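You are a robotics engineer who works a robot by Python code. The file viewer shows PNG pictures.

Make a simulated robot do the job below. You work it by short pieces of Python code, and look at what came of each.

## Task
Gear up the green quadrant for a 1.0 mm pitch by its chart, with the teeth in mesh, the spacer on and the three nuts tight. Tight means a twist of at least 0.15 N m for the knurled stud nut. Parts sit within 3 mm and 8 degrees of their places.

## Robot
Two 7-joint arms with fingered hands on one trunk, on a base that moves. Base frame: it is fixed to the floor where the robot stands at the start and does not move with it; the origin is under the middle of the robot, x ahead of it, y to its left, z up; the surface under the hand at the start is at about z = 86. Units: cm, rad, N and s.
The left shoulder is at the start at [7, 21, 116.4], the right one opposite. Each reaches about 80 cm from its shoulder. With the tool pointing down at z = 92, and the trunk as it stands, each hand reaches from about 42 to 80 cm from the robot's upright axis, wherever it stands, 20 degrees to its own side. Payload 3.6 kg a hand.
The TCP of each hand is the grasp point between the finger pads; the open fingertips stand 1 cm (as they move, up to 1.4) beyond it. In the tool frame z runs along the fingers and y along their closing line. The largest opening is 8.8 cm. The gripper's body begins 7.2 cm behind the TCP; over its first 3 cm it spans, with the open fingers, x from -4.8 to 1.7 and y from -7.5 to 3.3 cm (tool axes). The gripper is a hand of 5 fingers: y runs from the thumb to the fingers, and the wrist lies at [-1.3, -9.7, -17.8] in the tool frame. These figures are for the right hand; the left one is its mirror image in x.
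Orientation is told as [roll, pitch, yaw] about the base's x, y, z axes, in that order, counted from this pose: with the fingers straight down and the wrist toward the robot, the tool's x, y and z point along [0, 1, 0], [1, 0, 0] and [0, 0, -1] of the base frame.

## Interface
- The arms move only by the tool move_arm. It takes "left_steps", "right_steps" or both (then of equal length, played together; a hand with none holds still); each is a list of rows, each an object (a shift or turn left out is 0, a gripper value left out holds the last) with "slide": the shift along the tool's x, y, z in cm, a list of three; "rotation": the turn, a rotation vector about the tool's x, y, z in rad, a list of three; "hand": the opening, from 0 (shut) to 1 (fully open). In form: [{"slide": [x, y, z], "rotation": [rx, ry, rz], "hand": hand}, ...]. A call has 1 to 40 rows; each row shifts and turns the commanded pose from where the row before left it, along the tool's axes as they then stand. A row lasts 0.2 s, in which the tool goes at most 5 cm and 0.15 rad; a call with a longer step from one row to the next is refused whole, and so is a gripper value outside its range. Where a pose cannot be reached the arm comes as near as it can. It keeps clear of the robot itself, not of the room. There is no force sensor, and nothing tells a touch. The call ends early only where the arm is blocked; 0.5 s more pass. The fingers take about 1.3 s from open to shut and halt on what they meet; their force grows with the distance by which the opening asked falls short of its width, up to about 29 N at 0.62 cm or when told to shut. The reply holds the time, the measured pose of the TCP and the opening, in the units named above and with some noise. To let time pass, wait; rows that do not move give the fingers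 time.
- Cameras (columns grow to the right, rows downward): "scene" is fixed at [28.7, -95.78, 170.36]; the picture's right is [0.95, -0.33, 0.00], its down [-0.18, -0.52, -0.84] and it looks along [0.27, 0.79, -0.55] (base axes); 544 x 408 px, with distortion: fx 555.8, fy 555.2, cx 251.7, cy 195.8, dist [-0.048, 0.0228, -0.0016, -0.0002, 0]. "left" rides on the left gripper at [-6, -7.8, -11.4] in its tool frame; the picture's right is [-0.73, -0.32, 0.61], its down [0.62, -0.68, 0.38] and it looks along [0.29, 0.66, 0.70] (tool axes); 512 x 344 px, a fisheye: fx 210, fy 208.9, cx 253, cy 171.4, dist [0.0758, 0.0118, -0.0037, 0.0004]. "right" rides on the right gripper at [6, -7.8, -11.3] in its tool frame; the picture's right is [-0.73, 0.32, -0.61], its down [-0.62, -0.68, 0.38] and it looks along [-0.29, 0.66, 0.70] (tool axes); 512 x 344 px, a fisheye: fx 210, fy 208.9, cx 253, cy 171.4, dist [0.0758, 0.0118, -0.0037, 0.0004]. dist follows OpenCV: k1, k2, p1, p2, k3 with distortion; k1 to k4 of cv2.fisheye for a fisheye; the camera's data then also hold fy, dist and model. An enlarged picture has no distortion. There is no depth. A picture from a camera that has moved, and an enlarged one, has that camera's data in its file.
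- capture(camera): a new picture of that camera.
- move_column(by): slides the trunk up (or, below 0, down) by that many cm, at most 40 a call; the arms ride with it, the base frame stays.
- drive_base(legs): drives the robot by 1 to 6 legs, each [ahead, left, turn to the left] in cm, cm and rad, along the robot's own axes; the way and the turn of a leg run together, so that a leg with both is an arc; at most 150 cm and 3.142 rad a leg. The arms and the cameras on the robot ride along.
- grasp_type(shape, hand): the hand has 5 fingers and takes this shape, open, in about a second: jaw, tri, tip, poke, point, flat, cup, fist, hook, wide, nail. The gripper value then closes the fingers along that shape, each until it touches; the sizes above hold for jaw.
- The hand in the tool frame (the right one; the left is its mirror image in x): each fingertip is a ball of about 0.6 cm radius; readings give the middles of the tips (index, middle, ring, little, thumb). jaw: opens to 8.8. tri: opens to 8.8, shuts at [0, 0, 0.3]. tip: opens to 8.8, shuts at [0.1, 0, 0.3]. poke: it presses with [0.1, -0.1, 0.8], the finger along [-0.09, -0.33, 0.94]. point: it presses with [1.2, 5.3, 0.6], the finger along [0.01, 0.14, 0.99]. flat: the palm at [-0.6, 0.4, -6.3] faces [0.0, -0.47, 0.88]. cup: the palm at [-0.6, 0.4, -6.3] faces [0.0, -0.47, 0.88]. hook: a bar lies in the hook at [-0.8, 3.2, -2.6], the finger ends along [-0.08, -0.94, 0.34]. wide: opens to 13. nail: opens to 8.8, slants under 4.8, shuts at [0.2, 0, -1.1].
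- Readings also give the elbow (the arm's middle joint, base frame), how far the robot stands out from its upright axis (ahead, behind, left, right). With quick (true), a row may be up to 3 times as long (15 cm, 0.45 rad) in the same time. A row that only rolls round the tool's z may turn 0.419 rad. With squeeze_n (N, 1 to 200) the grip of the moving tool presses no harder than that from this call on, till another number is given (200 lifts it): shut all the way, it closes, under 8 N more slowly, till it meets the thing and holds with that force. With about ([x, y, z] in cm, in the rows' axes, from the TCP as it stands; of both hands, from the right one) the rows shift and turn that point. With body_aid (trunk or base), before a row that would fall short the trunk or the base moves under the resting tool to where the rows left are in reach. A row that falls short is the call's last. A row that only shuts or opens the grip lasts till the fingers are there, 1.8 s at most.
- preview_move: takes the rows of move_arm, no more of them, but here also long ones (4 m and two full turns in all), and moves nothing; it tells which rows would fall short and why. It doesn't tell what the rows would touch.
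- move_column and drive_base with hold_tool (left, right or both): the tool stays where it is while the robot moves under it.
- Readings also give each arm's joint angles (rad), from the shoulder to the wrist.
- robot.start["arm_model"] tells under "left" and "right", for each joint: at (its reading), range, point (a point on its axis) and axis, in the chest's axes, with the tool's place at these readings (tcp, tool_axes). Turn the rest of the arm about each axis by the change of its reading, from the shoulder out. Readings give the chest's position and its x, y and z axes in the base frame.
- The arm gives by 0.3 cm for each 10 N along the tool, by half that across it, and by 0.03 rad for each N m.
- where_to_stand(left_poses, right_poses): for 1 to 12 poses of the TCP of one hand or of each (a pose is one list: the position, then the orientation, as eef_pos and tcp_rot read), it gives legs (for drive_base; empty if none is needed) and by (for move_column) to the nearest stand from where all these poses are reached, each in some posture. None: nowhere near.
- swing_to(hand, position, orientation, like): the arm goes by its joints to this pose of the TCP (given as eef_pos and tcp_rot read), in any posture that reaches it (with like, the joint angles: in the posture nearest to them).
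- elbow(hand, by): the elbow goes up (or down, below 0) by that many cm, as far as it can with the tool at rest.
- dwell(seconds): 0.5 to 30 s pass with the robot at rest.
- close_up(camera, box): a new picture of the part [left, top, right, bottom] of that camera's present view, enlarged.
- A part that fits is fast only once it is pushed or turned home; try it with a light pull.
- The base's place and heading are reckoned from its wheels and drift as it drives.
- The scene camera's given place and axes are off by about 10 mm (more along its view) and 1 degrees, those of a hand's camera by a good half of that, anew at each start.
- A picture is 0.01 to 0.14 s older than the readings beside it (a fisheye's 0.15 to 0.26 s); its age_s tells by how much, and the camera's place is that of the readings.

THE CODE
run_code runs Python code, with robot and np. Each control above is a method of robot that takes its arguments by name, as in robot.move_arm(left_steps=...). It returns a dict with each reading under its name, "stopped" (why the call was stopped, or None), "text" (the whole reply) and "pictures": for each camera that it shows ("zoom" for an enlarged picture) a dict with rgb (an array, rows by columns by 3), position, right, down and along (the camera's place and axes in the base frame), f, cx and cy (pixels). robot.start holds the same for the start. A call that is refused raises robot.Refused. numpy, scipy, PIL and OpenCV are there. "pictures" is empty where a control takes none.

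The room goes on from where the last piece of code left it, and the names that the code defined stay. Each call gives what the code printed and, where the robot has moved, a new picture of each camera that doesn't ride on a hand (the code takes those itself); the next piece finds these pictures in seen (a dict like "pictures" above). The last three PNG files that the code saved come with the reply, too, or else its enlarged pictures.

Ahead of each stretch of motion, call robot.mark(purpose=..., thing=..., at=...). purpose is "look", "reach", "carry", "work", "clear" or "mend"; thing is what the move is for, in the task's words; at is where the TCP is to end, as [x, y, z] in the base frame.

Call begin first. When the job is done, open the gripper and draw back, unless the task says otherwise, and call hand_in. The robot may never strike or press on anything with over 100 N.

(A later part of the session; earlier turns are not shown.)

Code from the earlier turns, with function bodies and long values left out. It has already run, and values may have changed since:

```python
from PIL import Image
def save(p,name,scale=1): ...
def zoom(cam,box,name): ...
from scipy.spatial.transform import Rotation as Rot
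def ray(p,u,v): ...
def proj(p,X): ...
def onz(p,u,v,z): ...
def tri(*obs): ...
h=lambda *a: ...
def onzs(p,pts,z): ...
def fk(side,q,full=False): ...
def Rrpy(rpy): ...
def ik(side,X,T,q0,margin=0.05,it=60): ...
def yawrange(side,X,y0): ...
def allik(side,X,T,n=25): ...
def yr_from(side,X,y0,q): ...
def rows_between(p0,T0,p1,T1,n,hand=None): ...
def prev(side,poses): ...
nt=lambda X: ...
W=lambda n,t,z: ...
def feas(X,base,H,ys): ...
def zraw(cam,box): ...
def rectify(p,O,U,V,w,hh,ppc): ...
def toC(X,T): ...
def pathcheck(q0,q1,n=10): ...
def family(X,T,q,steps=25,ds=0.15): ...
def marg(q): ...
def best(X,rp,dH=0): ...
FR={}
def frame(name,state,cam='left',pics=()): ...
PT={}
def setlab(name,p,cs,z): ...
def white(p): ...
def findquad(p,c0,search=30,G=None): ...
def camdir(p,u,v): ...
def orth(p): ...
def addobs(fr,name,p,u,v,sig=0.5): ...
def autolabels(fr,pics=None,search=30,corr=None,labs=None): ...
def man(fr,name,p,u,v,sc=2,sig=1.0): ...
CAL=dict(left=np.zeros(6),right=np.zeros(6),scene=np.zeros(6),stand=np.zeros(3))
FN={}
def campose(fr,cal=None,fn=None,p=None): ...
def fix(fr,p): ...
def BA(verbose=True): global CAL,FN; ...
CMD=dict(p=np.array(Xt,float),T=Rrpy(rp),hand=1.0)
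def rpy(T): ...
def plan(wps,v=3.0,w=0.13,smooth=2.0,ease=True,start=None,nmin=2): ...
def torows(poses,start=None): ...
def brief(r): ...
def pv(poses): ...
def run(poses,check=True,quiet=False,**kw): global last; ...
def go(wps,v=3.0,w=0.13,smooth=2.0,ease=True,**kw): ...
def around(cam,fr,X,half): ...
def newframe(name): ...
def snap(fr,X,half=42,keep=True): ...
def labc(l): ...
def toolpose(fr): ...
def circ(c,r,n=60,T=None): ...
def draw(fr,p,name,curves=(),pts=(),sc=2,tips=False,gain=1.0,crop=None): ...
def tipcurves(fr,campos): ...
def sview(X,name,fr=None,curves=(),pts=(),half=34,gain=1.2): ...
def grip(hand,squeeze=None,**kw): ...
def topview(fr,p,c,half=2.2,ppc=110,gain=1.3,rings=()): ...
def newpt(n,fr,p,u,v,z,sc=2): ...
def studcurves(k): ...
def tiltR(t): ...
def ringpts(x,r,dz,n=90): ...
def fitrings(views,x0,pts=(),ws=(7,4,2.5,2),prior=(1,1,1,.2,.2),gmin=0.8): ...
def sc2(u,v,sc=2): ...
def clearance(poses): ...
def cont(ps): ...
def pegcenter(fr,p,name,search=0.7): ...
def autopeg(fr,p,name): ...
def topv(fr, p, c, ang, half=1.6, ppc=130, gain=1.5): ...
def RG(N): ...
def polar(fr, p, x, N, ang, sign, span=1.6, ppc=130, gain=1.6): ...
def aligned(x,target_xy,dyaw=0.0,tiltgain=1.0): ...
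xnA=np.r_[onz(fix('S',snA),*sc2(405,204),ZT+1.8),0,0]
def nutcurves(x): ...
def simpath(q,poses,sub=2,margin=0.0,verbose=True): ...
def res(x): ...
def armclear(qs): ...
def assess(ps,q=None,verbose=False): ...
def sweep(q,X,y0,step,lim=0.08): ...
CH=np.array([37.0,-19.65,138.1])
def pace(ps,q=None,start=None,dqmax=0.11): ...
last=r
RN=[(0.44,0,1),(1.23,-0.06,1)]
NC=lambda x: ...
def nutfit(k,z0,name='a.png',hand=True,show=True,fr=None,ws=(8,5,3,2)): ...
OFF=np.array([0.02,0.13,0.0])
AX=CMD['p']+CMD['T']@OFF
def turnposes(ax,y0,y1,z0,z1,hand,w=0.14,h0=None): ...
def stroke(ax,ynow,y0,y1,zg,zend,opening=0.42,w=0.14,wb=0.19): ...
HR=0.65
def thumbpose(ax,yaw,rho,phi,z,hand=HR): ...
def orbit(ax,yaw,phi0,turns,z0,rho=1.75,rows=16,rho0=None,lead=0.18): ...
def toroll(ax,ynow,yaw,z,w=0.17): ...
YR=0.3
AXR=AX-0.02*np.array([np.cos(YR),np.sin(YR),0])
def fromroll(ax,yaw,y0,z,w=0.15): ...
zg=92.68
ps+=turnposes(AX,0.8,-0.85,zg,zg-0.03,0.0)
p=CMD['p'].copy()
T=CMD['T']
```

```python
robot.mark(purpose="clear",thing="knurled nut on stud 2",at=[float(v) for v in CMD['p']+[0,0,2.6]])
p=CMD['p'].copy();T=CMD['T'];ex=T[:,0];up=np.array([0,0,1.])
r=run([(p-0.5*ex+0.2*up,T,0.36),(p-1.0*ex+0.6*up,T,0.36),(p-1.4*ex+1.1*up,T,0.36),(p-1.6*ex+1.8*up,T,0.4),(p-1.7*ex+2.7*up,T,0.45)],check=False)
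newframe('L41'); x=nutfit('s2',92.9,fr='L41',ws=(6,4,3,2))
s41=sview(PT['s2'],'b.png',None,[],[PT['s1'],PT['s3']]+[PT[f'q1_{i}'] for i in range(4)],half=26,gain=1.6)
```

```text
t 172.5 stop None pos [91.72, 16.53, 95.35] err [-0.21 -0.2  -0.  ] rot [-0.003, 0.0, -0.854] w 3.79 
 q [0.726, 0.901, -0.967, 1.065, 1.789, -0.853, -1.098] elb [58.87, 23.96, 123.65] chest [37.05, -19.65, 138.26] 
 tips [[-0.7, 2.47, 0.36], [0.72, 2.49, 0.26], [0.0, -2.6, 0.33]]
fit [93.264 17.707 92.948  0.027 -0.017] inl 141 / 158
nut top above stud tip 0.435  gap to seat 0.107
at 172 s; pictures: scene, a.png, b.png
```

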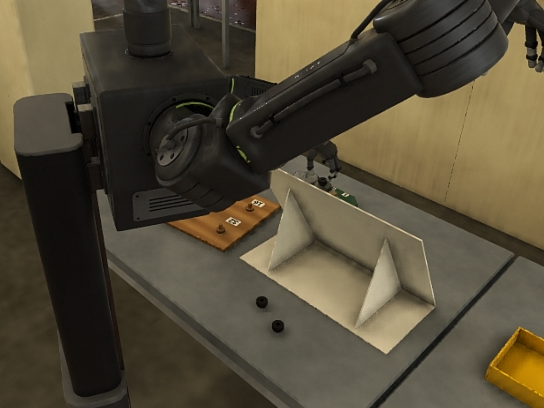

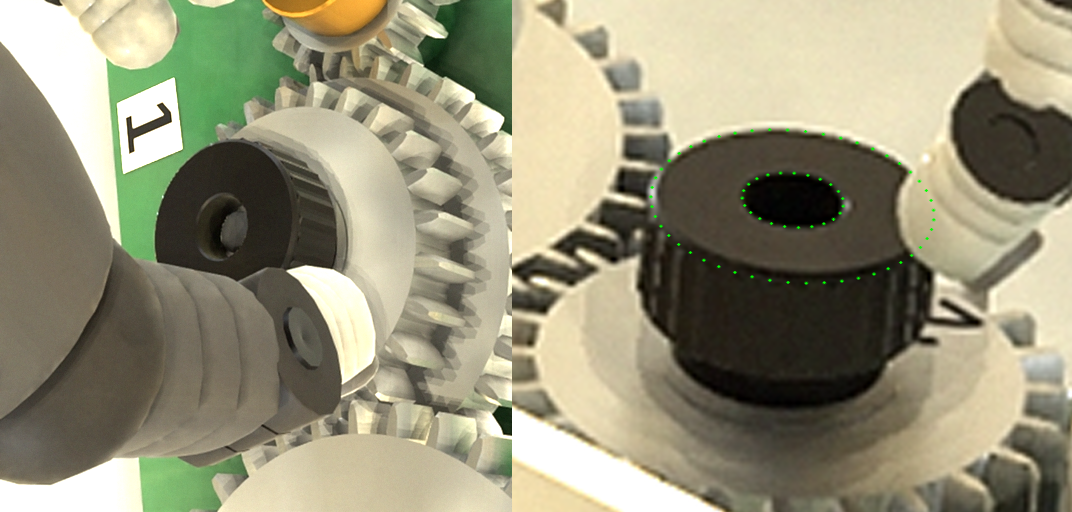

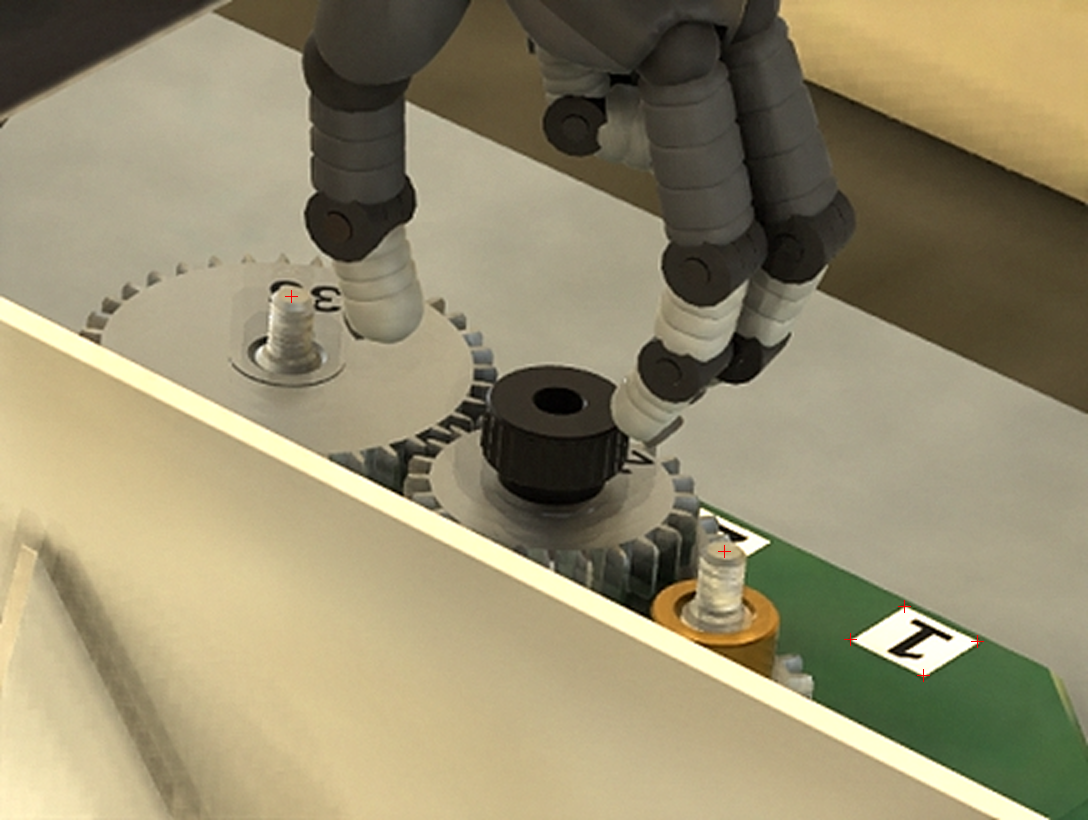

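```python
sp=around('scene','S',PT['s2']+[0,0,-0.8],14)
zq=PT['q1_0'][2]
# hub ring on the bare gear 36 as the reference
h3=fitrings([('S',s41,[(0.69,0)])],np.r_[PT['s3'][:2],zq+3.38,0,0],ws=(3,2),prior=(.004,.004,1,.003,.003));print(h3[2]-zq)
c2=np.array([*x[:2],zq+3.38])
im=draw('S',sp,None,[],sc=2,gain=2.2)
im2=draw('S',sp,None,[circ(c2,0.9,30),circ(c2,1.1,30)],sc=2,gain=2.2)
Image.fromarray(np.vstack([im[230:680,200:900],im2[230:680,200:900]])).save('a.png')
```

```text
fit [90.65  23.102 91.318  0.017  0.   ] inl 63 / 83
3.3969979628114118
at 172 s; pictures: a.png
```

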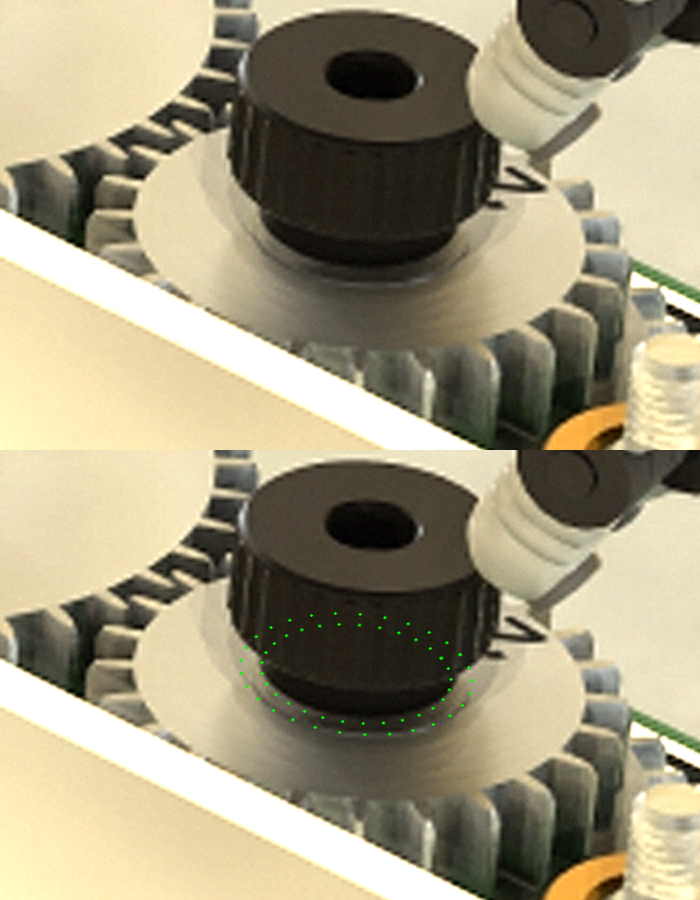

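```python
def pathA(xn,yw,mid):
    return plan([([89.5,18,96.3],-0.7,0.48),([80,20,96],-0.6),(mid[0],-0.75),(mid[1],yw*0.9),([xn[0]-3,xn[1]+6,91],yw),([xn[0],xn[1],90.0],yw)],v=2.9,smooth=3)
for yw in (-0.9,-1.15):
    for mid in ([[67,16,93],[58,3,91.5]],[[66,14,92],[60,3,91]]):
        ps=pace(pathA(xnA,yw,mid),dqmax=0.13); print(yw,mid,end=' '); o=assess(ps); print(pv(ps) if len(ps)<=40 else 'long')
print(o.round(2)[::3])
```

```text
-0.9 [[67, 16, 93], [58, 3, 91.5]] n 36 hand (np.float64(4.1), 29, 7) arm (8.6, 32, 1, 1.0) max dq 0.22@17 margin 0.26@30 end [-0.16  0.59 -0.89  2.11  0.15 -0.9   0.12] [ 41.  16. 111.]
every row is in reach
-0.9 [[66, 14, 92], [60, 3, 91]] n 31 hand (np.float64(2.8), 24, 7) arm (8.4, 26, 1, 1.0) max dq 0.14@17 margin 0.27@25 end [-0.16  0.58 -0.88  2.11  0.15 -0.9   0.12] [ 41.  16. 111.]
every row is in reach
-1.15 [[67, 16, 93], [58, 3, 91.5]] n 33 hand (np.float64(5.0), 27, 5) arm (6.3, 29, 1, 1.0) max dq 0.15@15 margin 0.29@27 end [ 0.02  0.67 -1.02  2.08  0.4  -0.85 -0.08] [ 46.  19. 113.]
every row is in reach
-1.15 [[66, 14, 92], [60, 3, 91]] n 29 hand (np.float64(3.8), 22, 7) arm (6.2, 24, 1, 1.0) max dq 0.15@11 margin 0.31@24 end [ 0.02  0.68 -1.02  2.08  0.4  -0.85 -0.07] [ 46.  19. 113.]
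every row is in reach
[[ 0.7   0.95 -0.97  1.13  1.77 -0.8  -1.01]
 [ 0.53  1.19 -0.99  1.46  1.74 -0.58 -0.75]
 [ 0.34  1.39 -1.05  1.71  1.74 -0.33 -0.68]
 [ 0.23  1.47 -1.14  1.87  1.59 -0.15 -0.6 ]
 [ 0.16  1.48 -1.15  1.93  1.25 -0.08 -0.31]
 [-0.03  1.47 -0.99  1.98  0.9  -0.09 -0.02]
 [-0.19  1.41 -0.87  2.07  0.65 -0.18  0.08]
 [-0.18  1.24 -0.91  2.17  0.53 -0.38 -0.  ]
 [-0.11  0.98 -0.96  2.21  0.44 -0.66 -0.04]
 [ 0.01  0.71 -1.02  2.1   0.4  -0.84 -0.07]]
at 172 s; pictures: scene
```

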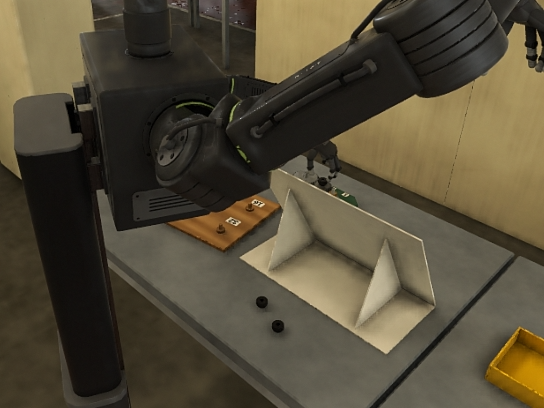

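```python
qn=np.array(last['left_joint angles'])
Fm3=family(CMD['p'],CMD['T'],ik('left',CMD['p']-CH,CMD['T'],qn)[0],ds=0.12,steps=10)
def pathA(xn,yw,ym):
    return plan([([89.5,18,96.3],-0.7,0.48),([80,20,96],ym),([67,16,93],ym-0.1),([58.5,3,91.5],yw*0.85),([xn[0]-3,xn[1]+6,91],yw),([xn[0],xn[1],90.0],yw)],v=2.9,smooth=3)
for ez in (123.6,120.5,117.5):
    q=min(Fm3,key=lambda q:abs(138.1+fk('left',q,True)[2][3][2]-ez))
    for ym in (-0.6,-0.2):
        ps=pace(pathA(xnA,-1.15,ym),q,dqmax=0.13); print(round(138.1+fk('left',q,True)[2][3][2],1),ym,end=' '); o=assess(ps,q); print('   max q2 %.2f  max q6 %.2f'%(o[:,1].max(),o[:,5].max()))
```

```text
123.5 -0.6 n 33 hand (np.float64(4.6), 26, 7) arm (6.3, 29, 1, 1.0) max dq 0.15@17 margin 0.29@26 end [ 0.03  0.68 -1.03  2.08  0.4  -0.85 -0.06] [ 46.  19. 113.]
   max q2 1.52  max q6 -0.05
123.5 -0.2 n 39 hand (np.float64(4.6), 32, 7) arm (5.1, 38, 1, 0.71) max dq 0.14@7 margin 0.29@33 end [ 0.34  0.77 -1.4   2.08  0.3  -0.76  0.27] [ 52.  21. 116.]
   max q2 1.51  max q6 -0.28
120.6 -0.6 n 28 hand (np.float64(4.6), 21, 7) arm (6.3, 24, 1, 1.0) max dq 0.14@13 margin 0.29@21 end [-0.18  0.54 -0.77  2.08  0.44 -0.94 -0.34] [ 41.  15. 111.]
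   max q2 1.49  max q6 -0.10
120.6 -0.2 n 32 hand (np.float64(4.6), 25, 7) arm (6.3, 28, 1, 1.0) max dq 0.13@22 margin 0.29@26 end [-0.02  0.65 -0.97  2.08  0.41 -0.87 -0.13] [ 45.  18. 112.]
   max q2 1.31  max q6 -0.29
117.8 -0.6 n 25 hand (np.float64(4.6), 18, 7) arm (6.3, 21, 1, 1.0) max dq 0.13@4 margin 0.29@0 end [-0.38  0.28 -0.48  2.08  0.45 -1.09 -0.69] [ 35.   9. 109.]
   max q2 0.89  max q6 -0.76
117.8 -0.2 n 27 hand (np.float64(4.6), 20, 7) arm (6.3, 23, 1, 1.0) max dq 0.13@5 margin 0.29@0 end [-0.32  0.38 -0.57  2.08  0.45 -1.04 -0.57] [ 37.  11. 110.]
   max q2 0.89  max q6 -0.60
at 172 s; pictures: none, as the robot has not moved
```

```python
robot.mark(purpose="reach",thing="second knurled nut",at=[xnA[0],xnA[1],87.25])
r=robot.elbow(hand='left',by=-4); last=r; brief(r)
ps=pace(pathA(xnA,-1.15,-0.3),dqmax=0.13); o=assess(ps); print('max q2 %.2f  max q6 %.2f'%(o[:,1].max(),o[:,5].max()))
if o[:,1].max()<1.35 and len(ps)<=40:
    r=run(ps)
    f=newframe('L42'); save(f,'left.png',2)
    a1=snap('L42',xnA[:3]+[0,0,0.5],50)
    draw('L42',a1,'a.png',[ringpts(xnA,1.23,0,40)],gain=2,tips=True,sc=1)
```

```text
t 173.5 stop None pos [91.74, 16.56, 95.36] err [-0.19 -0.17  0.01] rot [-0.005, 0.0, -0.854] w 3.85 
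 q [0.552, 0.775, -0.531, 1.063, 1.484, -1.038, -1.084] elb [57.91, 22.03, 120.22] chest [37.09, -19.67, 138.05] 
 tips [[-0.68, 2.56, 0.37], [0.72, 2.49, 0.26], [0.0, -2.6, 0.33]]
n 29 hand (np.float64(4.6), 22, 7) arm (6.3, 25, 1, 1.0) max dq 0.13@12 margin 0.29@22 end [-0.15  0.57 -0.81  2.08  0.44 -0.93 -0.29] [ 42.  16. 111.]
max q2 1.26  max q6 -0.31
t 180.5 stop None pos [62.87, -15.79, 90.01] err [0.07 0.16 0.01] rot [-0.002, -0.003, -1.153] w 4.12 
 q [-0.162, 0.56, -0.791, 2.086, 0.443, -0.934, -0.312] elb [41.34, 16.13, 110.92] chest [37.05, -19.8, 137.98] 
 tips [[-0.66, 2.73, 0.45], [0.66, 2.68, 0.34], [-0.01, -2.83, 0.28]]
at 180 s; pictures: scene, left.png, a.png
```

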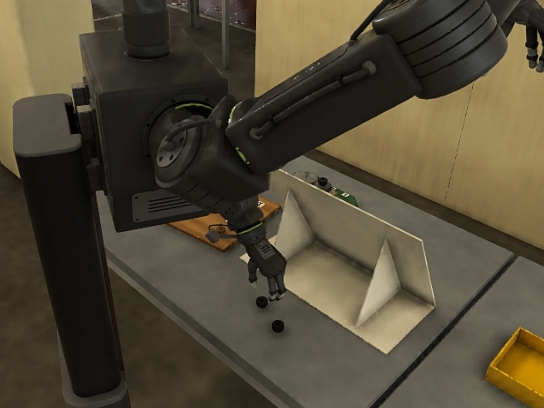

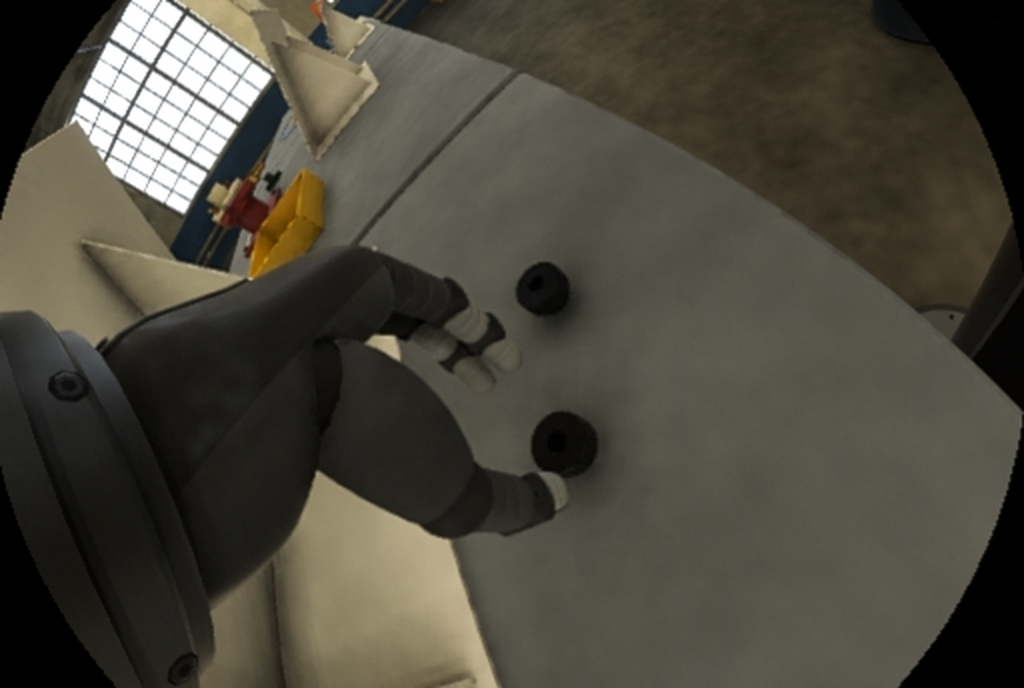

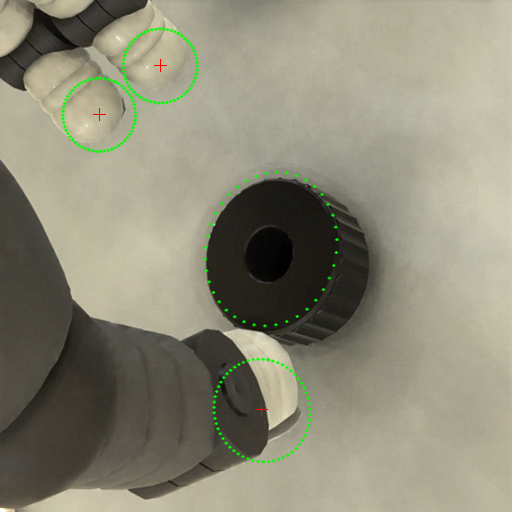

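```python
X,T=toolpose('L42')
X0=onz(fix('L42',a1),269,254,87.5)
xn=fitrings([('L42',a1,RN)],np.r_[X0,0,0],ws=(5,3,2),prior=(2,2,2,.0005,.0005),gmin=2); print(xn[:3]-X,X0-X)
xref=fitrings([('L27',FR['L27']['pics'][1],RN)],np.r_[34.7,30.95,87.6,0,0],ws=(5,3,2),prior=(2,2,2,.0005,.0005),gmin=2); print('first nut, same fit',xref[:3]-toolpose('L27')[0])
c=(xn[:3]+X0)/2; d=c-0.08*T[:,1]-X
tgt=CMD['p']+d; tgt[2]=CMD['p'][2]+d[2]-0.3; print(tgt)
tgt[2]=np.clip(tgt[2],87.1,87.35)
ps=plan([([tgt[0],tgt[1],89.1],None),(tgt,None)],v=0.9,smooth=0.3)
ps+=[(ps[-1][0].copy(),ps[-1][1],0.0)]
r=run(ps,squeeze_n=12)
f=newframe('L43'); a1=snap('L43',c,45)
draw('L43',a1,'a.png',gain=2,sc=1);
```

```text
fit [ 62.657 -15.754  87.731  -0.     -0.   ] inl 93 / 158
[-0.213  0.036 -2.279] [-0.095 -0.026 -2.51 ]
fit [34.74  30.906 87.763  0.     0.   ] inl 97 / 158
first nut, same fit [ 0.14   0.251 -2.433]
[ 62.613 -15.872  87.305]
t 183.7 stop None pos [62.64, -15.68, 87.39] err [0.03 0.19 0.08] rot [-0.002, -0.003, -1.153] w 1.64 
 q [-0.164, 0.55, -0.808, 1.993, 0.449, -0.85, -0.346] elb [41.4, 15.51, 110.92] chest [37.06, -19.8, 137.98] 
 tips [[-0.81, 1.26, 0.33], [0.83, 1.34, 0.2], [0.05, -1.75, 0.15]]
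at 184 s; pictures: scene, a.png
```

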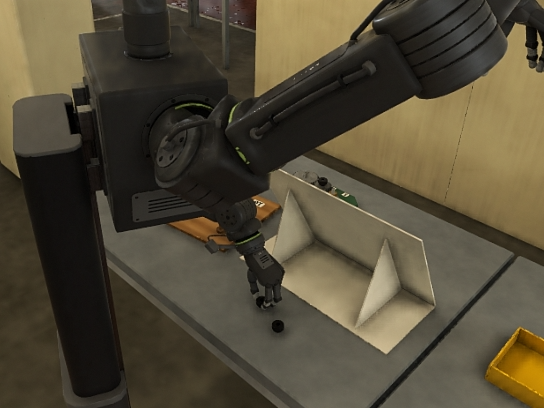

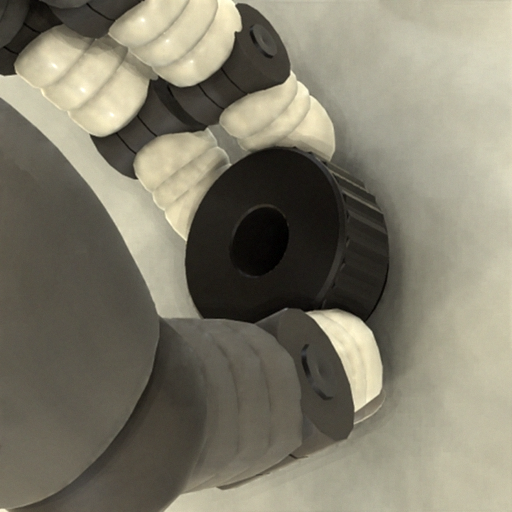

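```python
def pathBack(s,yw,hover=94.45):
    p0=CMD['p'].copy()
    ps=plan([(p0+[0,0,1.8],None)],v=0.9,ease=False)
    ps+=plan([([p0[0]-3,p0[1]+5,91.3],yw),([58.5,3,92],yw*0.85),([67,16,93.8],-0.4),([80,20,96.3],-0.1),([s[0]-3,s[1]+0.8,96],0.25),([s[0]-0.08,s[1]+0.02,hover],0.3)],v=2.9,smooth=2.5,start=cont(ps))
    return pace(ps,dqmax=0.13)
s=PT['s1']; ps=pathBack(s,-1.15); o=assess(ps); print('max q2 %.2f  max q6 %.2f'%(o[:,1].max(),o[:,5].max()))
X=np.array([*s[:2],93.0]); q1=simpath(o[-1],[(X,Rrpy([0,0,0.3]),0)],sub=3,verbose=False)[-1]
ym,qm=sweep(q1,X,0.3,-0.1); yp,qp=sweep(qm,X,ym,0.1); print(ym,yp)
robot.mark(purpose="carry",thing="second knurled nut to stud 1",at=[s[0],s[1],93.2])
if o[:,1].max()<1.4 and len(ps)<=40 and armclear(o)[0]>3.5 and clearance(ps)[0]>3.5:
    r=run(ps)
    f=newframe('L44'); X,T=toolpose('L44')
    a1=snap('L44',X+[0,0,-1.0],52); a2=snap('L44',PT['k1'],40); a3=snap('L44',PT['s3'],35)
    draw('L44',a1,'a.png',[],[PT['s1']],gain=1.8)
    s44=sview(PT['s1']+[0,0,1.],'b.png',None,[],[PT['s1']],half=26,gain=1.8)
    im=np.hstack([draw('L44',a2,None,[],[PT['k1']],gain=1.6,sc=1),draw('L44',a3,None,[],[PT['s3']],gain=1.3,sc=1)]);Image.fromarray(im).save('c.png')
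```

```text
n 27 hand (np.float64(4.8), 7, 7) arm (6.1, 26, 1, 0.57) max dq 0.14@17 margin 0.25@13 end [ 0.36  0.55 -0.38  1.41  0.26 -1.04  0.63] [ 56.  16. 114.]
max q2 1.24  max q6 -0.32
-1.2 0.6
t 189.7 stop None pos [94.15, 13.0, 94.63] err [0.1  0.02 0.18] rot [0.001, 0.0, 0.294] w 1.55 
 q [0.354, 0.553, -0.38, 1.426, 0.265, -1.045, 0.625] elb [55.53, 16.6, 114.28] chest [37.15, -19.74, 138.24] 
 tips [[-0.68, 1.46, 0.4], [0.82, 1.23, 0.33], [-0.08, -1.67, 0.25]]
at 190 s; pictures: scene, a.png, b.png, c.png
```

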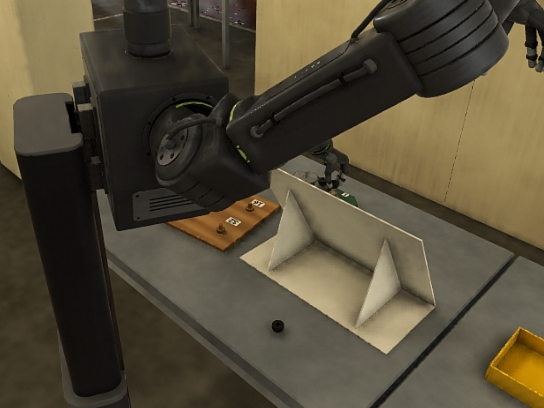

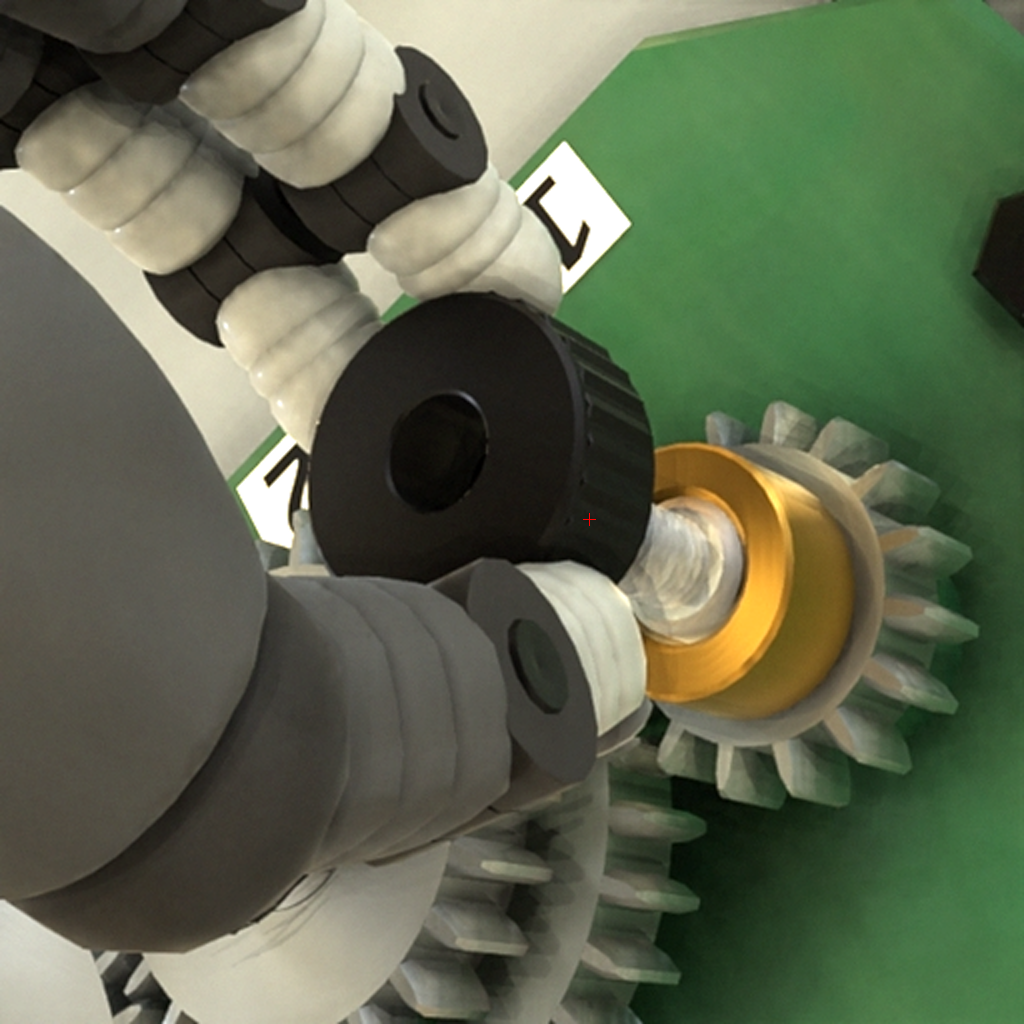

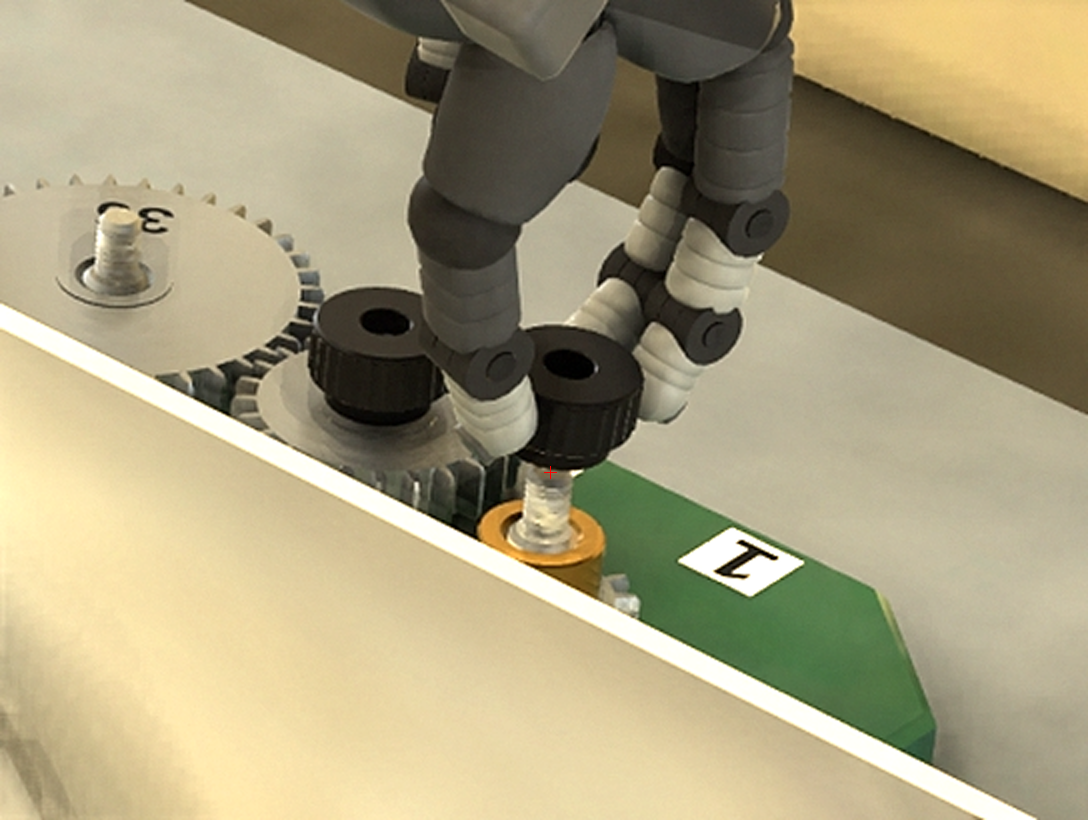

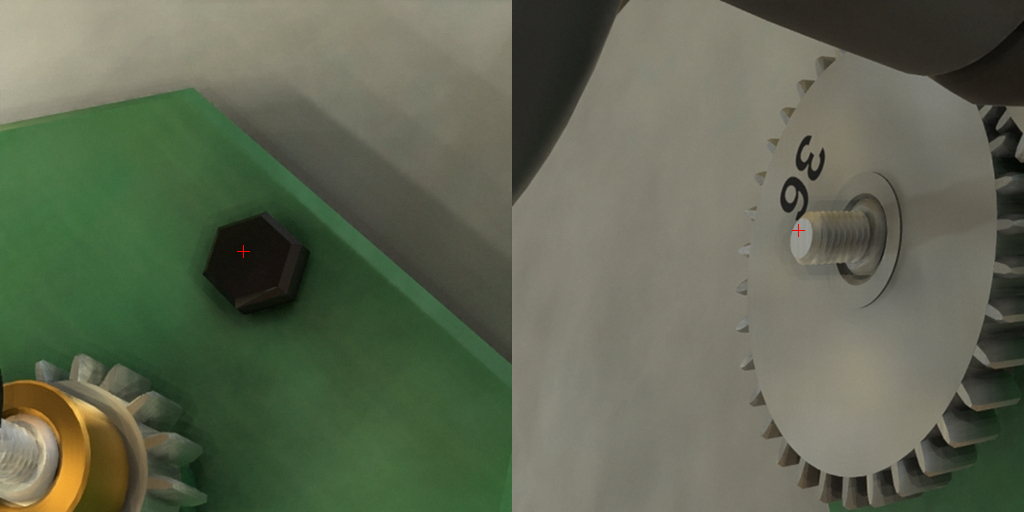

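```python
man('L44','k1',a2,248,259,sc=1);man('L44','s3',a3,801-512,240,sc=1);man('L44','cc',a2,191,88,sc=1,sig=1.5)
man('L44','q1_0',a1,565,141,sig=.7);man('L44','q1_1',a1,632,223,sig=.7);man('L44','q2_3',a1,235,487,sig=1)
BA(False);print(FN['L44'],CAL['left'],PT['s1']);zq=PT['q1_0'][2];X,T=toolpose('L44')
X0,e=tri((fix('L44',a1),*sc2(438,452)),(fix('S',s44),*sc2(568,364)));print(X0,e)
x2=fitrings([('L44',a1,RN),('S',s44,RN)],np.r_[X0,0,0],ws=(4,3,2,1.5),prior=(1,1,1,.05,.05),gmin=1.5)
print('offset',x2[:3]-PT['s1'],'tcp',X,CMD['p'],T.T@(x2[:3]-X))
im=np.hstack([draw('L44',a1,None,NC(x2)+studcurves('s1')[:2],gain=2.2,crop=(260,240,820,740)),draw('S',s44,None,NC(x2),[PT['s1'],[*PT['s1'][:2],x2[2]]],sc=4,gain=2.2,crop=(880,620,1380,1120))]);Image.fromarray(im).save('a.png')
```

```text
[ 0.116  0.037  0.034  0.     0.    -0.001] [-0.122  0.02   0.507 -0.006 -0.003  0.007] [94.118 12.942 92.53 ]
[94.23 12.91 94.69] [0.03, 0.03]
fit [94.272 12.932 94.671  0.07  -0.003] inl 173 / 245
offset [ 0.154 -0.01   2.14 ] tcp [94.266 13.037 94.664] [94.049 12.983 94.45 ] [-0.102 -0.024 -0.007]
at 190 s; pictures: a.png
```

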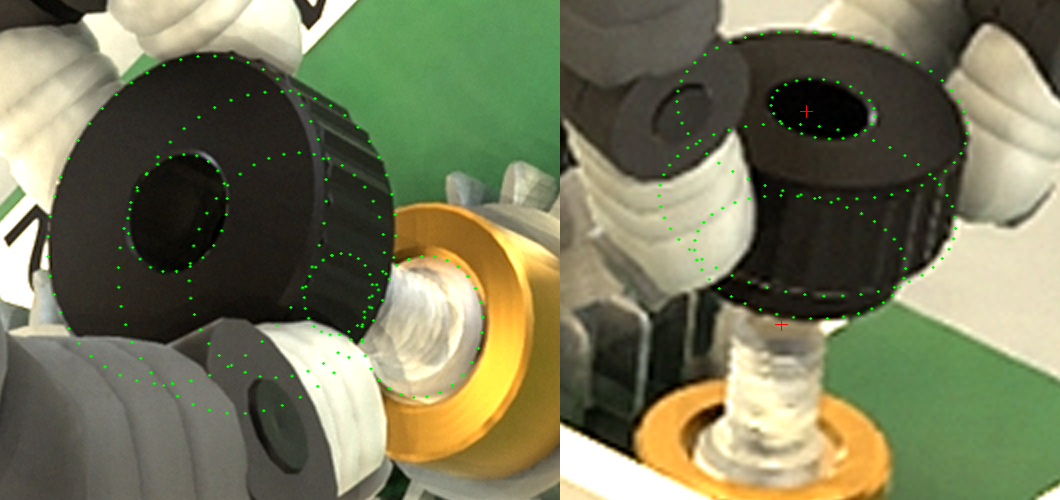

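```python
pa,Ta=aligned(x2,PT['s1'],0.0,0.9); print(pa,rpy(Ta))
axis1=np.r_[PT['s1'][:2],0]+np.r_[(CMD['p']-X)[:2],0]   # commanded place of the stud's axis
ps=plan([(pa+[0,0,-0.25],Ta)],v=0.4,w=0.04,ease=False,nmin=2)
ps+=plan([(pa+[0,0,-0.95],Ta)],v=0.25,ease=False,start=cont(ps))
r=run(ps)
newframe('L45'); x=nutfit('s1',93.8,fr='L45',ws=(12,8,5,3,2))
```

```text
[93.894 12.979 94.448] [-0.059  0.021  0.299]
t 191.2 stop None pos [93.97, 12.97, 93.56] err [ 0.08 -0.01  0.06] rot [-0.061, 0.021, 0.299] w 1.52 
 q [0.34, 0.555, -0.358, 1.395, 0.333, -0.998, 0.604] elb [55.17, 16.62, 114.1] chest [37.25, -19.66, 138.19] 
 tips [[-0.68, 1.46, 0.4], [0.76, 1.35, 0.3], [0.02, -1.58, 0.11]]
fit [94.041 12.942 93.77  -0.024  0.007] inl 125 / 150
nut top above stud tip 1.240  gap to seat 0.916
at 191 s; pictures: scene, a.png
```

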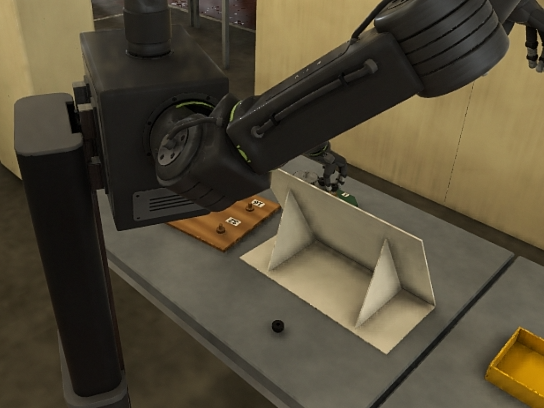

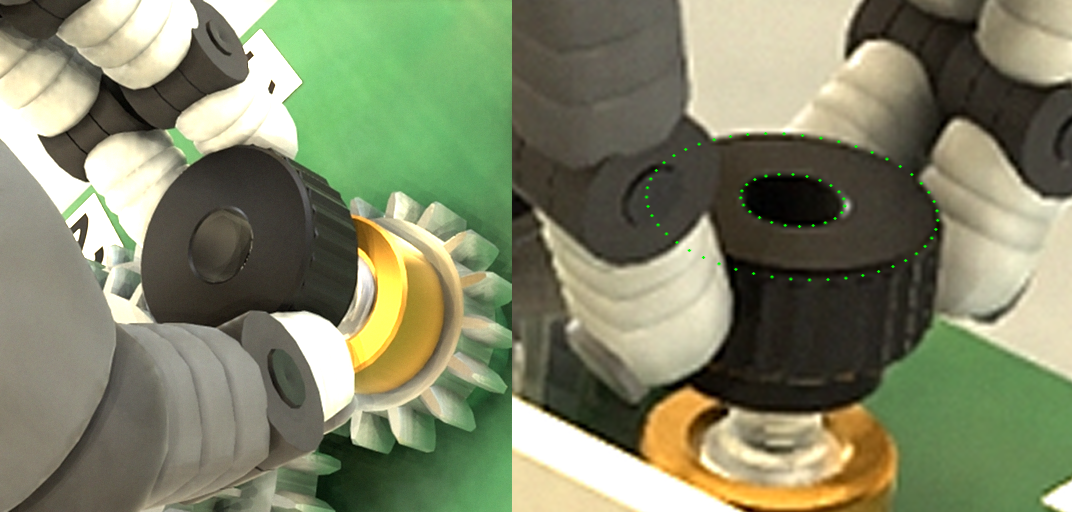

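```python
robot.mark(purpose="work",thing="knurled nut on stud 1",at=[float(v) for v in CMD['p']-[0,0,.5]])
def twist(start,off,dy,dz,hand=0.0,w=0.14):
    piv=start['p']+start['T']@np.array(off); n=int(np.ceil(abs(dy)/w)); wv=np.ones(n+1); wv[0]=0.55; wv[-1]=0.45; o=[]
    for s in np.cumsum(wv)/wv.sum():
        T=Rot.from_rotvec([0,0,dy*s]).as_matrix()@start['T']; o.append((piv+[0,0,dz*s]-T@np.array(off),T,hand))
    return o
ps=plan([(CMD['p']+[0.03,0,-0.48],None)],v=0.24,ease=False)
ps+=twist(cont(ps),[-0.07,0.04,0],-1.25,-0.04); assess(ps)
r=run(ps)
newframe('L46'); x=nutfit('s1',93.45,fr='L46',ws=(12,8,5,3,2))
```

```text
n 13 hand (np.float64(10.0), 2, 8) arm (6.4, 2, 1, 0.57) max dq 0.23@8 margin 0.28@12 end [ 0.71  0.57 -0.54  0.74  1.42 -1.13 -1.26] [ 63.  17. 120.]
t 194.2 stop None pos [94.15, 13.02, 93.08] err [0.13 0.02 0.1 ] rot [-0.059, 0.015, -0.942] w 1.63 
 q [0.702, 0.578, -0.525, 0.759, 1.414, -1.134, -1.251] elb [62.99, 16.91, 119.65] chest [36.9, -19.74, 138.14] 
 tips [[-0.82, 1.34, 0.37], [0.78, 1.34, 0.27], [-0.05, -1.67, 0.12]]
fit [94.113 12.944 93.456  0.023 -0.017] inl 143 / 159
nut top above stud tip 0.926  gap to seat 0.602
at 194 s; pictures: scene, a.png
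```

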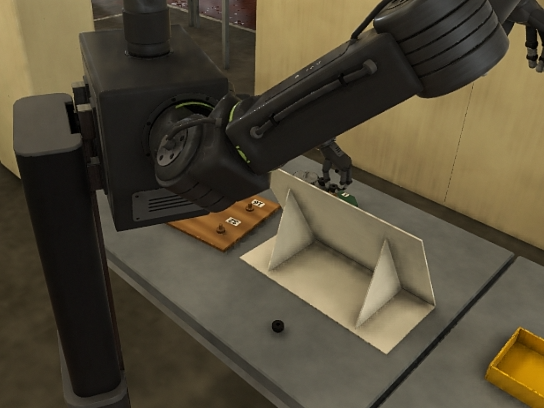

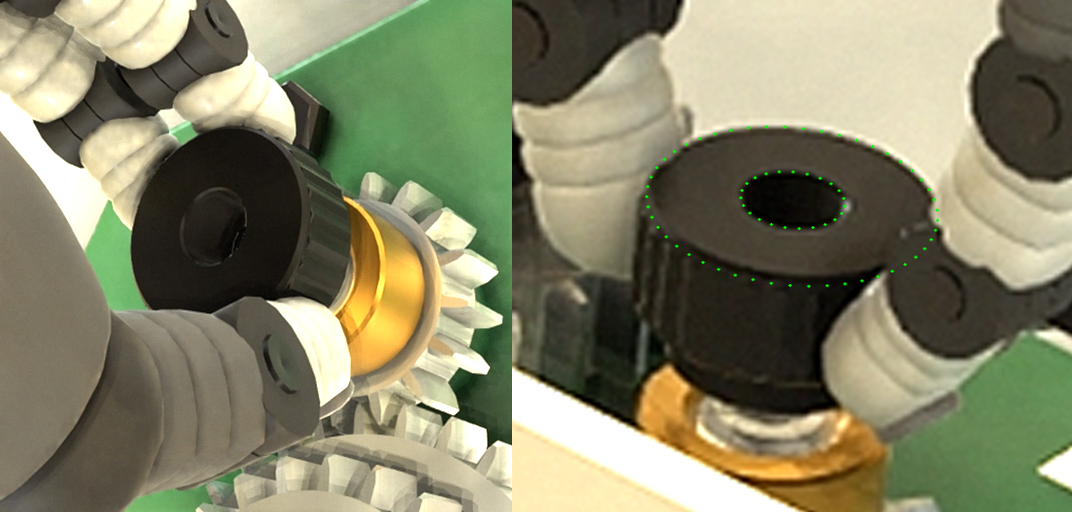

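```python
piv=CMD['p']+CMD['T']@np.array([-0.07,0.04,0]); print('pivot',piv,'s1',PT['s1'],'AX',AX,'s2',PT['s2'])
AX1=np.array([PT['s1'][0]-0.08,PT['s1'][1]+0.03,0])
def toroll(ax,yaw,z,w=0.17):
    ps=[(CMD['p'].copy(),CMD['T'],0.42)]; ynow=rpy(CMD['T'])[2]
    n=int(np.ceil(abs(yaw-ynow)/w)); z0=CMD['p'][2]; tl=Rot.from_matrix(Rrpy([0,0,ynow]).T@CMD['T']).as_rotvec()
    for i in range(1,n+1):
        s=i/n; y=ynow+(yaw-ynow)*s; hd=0.42+(HR-0.42)*max(0,(s-0.4)/0.6)
        p,T,hd=thumbpose(ax,y,2.5-0.25*s,y+np.pi,z0+(z-z0)*s,hd)
        ps.append((p,T@Rot.from_rotvec(tl*max(0,1-s*1.5)).as_matrix(),hd))
    return ps
YR=0.2
ps=toroll(AX1,YR,93.15)+orbit(AX1,YR,YR+np.pi,2.0,93.15,rho=1.24,rho0=2.2,rows=14,lead=0.08); o=assess(ps)
r=run(ps)
newframe('L47'); x=nutfit('s1',93.3,fr='L47',ws=(12,8,5,3,2))
```

```text
pivot [93.983 12.924 92.981] s1 [94.118 12.942 92.53 ] AX [93.304 17.769 93.05 ] s2 [93.23  17.685 92.529]
n 36 hand (np.float64(9.7), 4, 0) arm (6.1, 18, 1, 0.43) max dq 0.30@4 margin 0.28@0 end [ 0.44  0.54 -0.44  1.24  0.36 -0.91  0.48] [ 58.  16. 115.]
Traceback (most recent call last):
  File "code95", line 14, in <module>
    r=run(ps)
  File "code21", line 42, in run
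    r=robot.move_arm(left_steps=torows(poses),**kw); last=r
Refused: row 5 steps farther than a row can; nothing moved
at 194 s; pictures: scene
```

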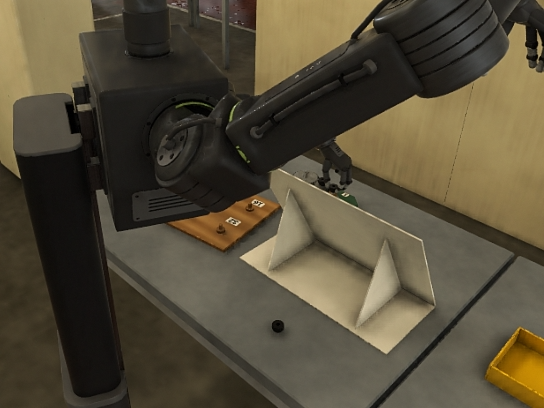

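```python
ps=toroll(AX1,YR,93.15,w=0.135)+orbit(AX1,YR,YR+np.pi,2.0,93.15,rho=1.24,rho0=2.2,rows=14,lead=0.08); o=assess(ps)
r=run(ps)
newframe('L47'); x=nutfit('s1',93.3,fr='L47',ws=(12,8,5,3,2))
```

```text
n 38 hand (np.float64(9.8), 6, 0) arm (6.1, 34, 1, 0.43) max dq 0.23@5 margin 0.28@0 end [ 0.44  0.54 -0.43  1.24  0.36 -0.92  0.48] [ 58.  16. 115.]
t 203.4 stop None pos [96.15, 13.5, 92.98] err [-0.06  0.12 -0.01] rot [0.003, 0.002, 0.204] w 5.85 
 q [0.433, 0.543, -0.424, 1.262, 0.358, -0.925, 0.485] elb [57.43, 16.47, 114.69] chest [37.12, -19.67, 138.16] 
 tips [[-0.66, 3.48, 0.32], [0.68, 3.52, 0.26], [0.18, -3.94, 0.25]]
fit [94.11  12.943 93.342  0.025 -0.013] inl 117 / 149
nut top above stud tip 0.812  gap to seat 0.489
at 204 s; pictures: scene, a.png
```

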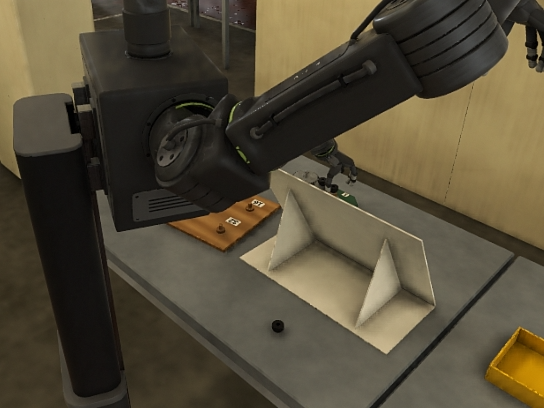

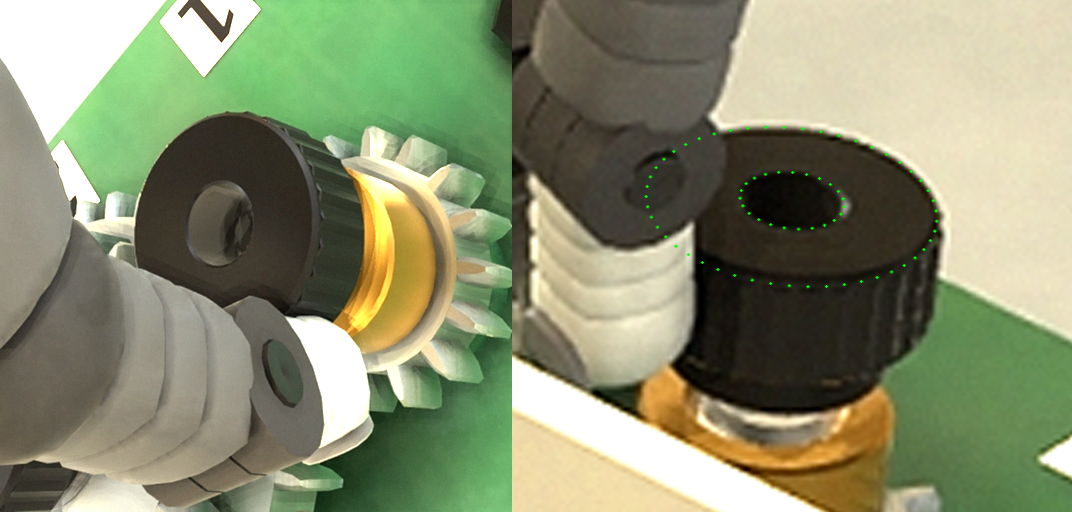

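```python
ps=orbit(AX1,YR,YR+np.pi,3.0,92.99,rho=1.18,lead=0.07,rows=13)
r=run(ps)
newframe('L48'); x=nutfit('s1',93.12,fr='L48',ws=(12,8,5,3,2))
```

```text
t 211.9 stop None pos [96.31, 13.39, 92.38] err [ 0.04 -0.   -0.4 ] rot [0.003, 0.002, 0.204] w 5.83 
 q [0.442, 0.541, -0.443, 1.241, 0.358, -0.906, 0.494] elb [57.52, 16.0, 114.88] chest [37.09, -19.69, 138.15] 
 tips [[-0.66, 3.48, 0.32], [0.68, 3.52, 0.26], [-0.14, -3.99, 0.26]]
fit [94.112 12.943 93.157  0.028 -0.011] inl 110 / 143
nut top above stud tip 0.627  gap to seat 0.303
at 212 s; pictures: scene, a.png
```

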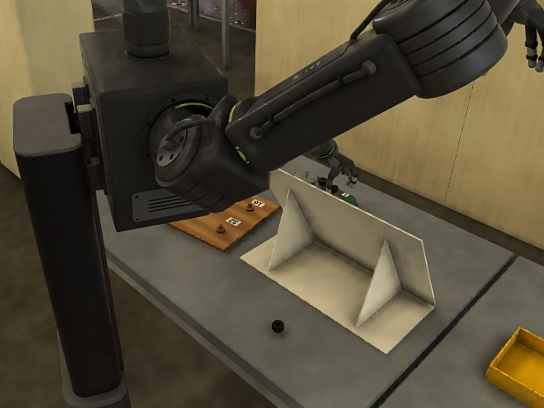

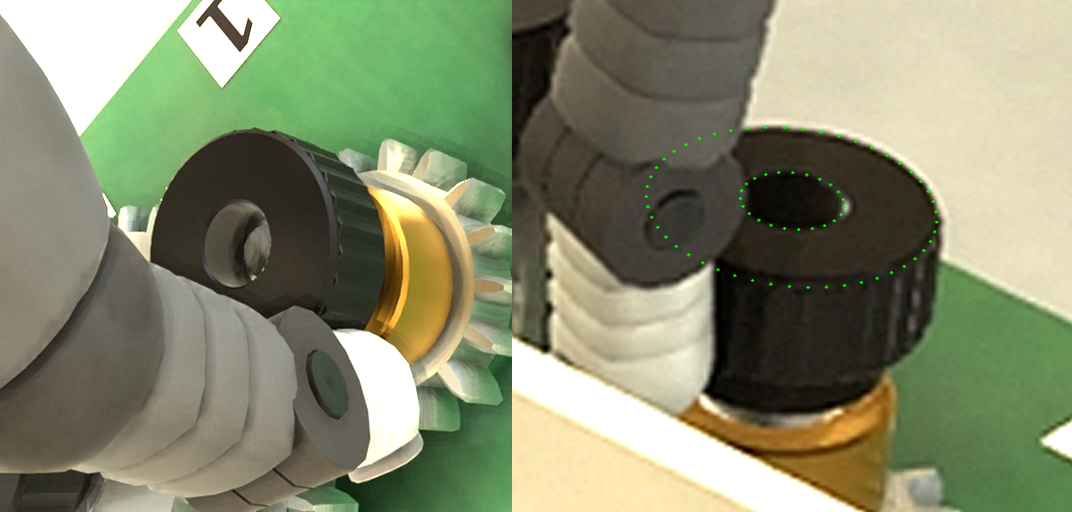

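```python
ps=orbit(AX1,YR,YR+np.pi,3.0,92.98,rho=1.2,lead=0.04,rows=13)
r=run(ps)
newframe('L49'); x=nutfit('s1',92.99,fr='L49',ws=(8,5,3,2))
```

```text
t 220.3 stop None pos [96.08, 13.49, 92.73] err [-0.17  0.1  -0.13] rot [0.003, 0.002, 0.204] w 5.83 
 q [0.433, 0.539, -0.424, 1.253, 0.356, -0.916, 0.483] elb [57.57, 16.14, 115.03] chest [37.09, -19.7, 138.15] 
 tips [[-0.66, 3.48, 0.32], [0.68, 3.52, 0.26], [-0.13, -3.81, 0.14]]
fit [94.121 12.941 92.993  0.018 -0.002] inl 116 / 159
nut top above stud tip 0.463  gap to seat 0.139
at 220 s; pictures: scene, a.png
```

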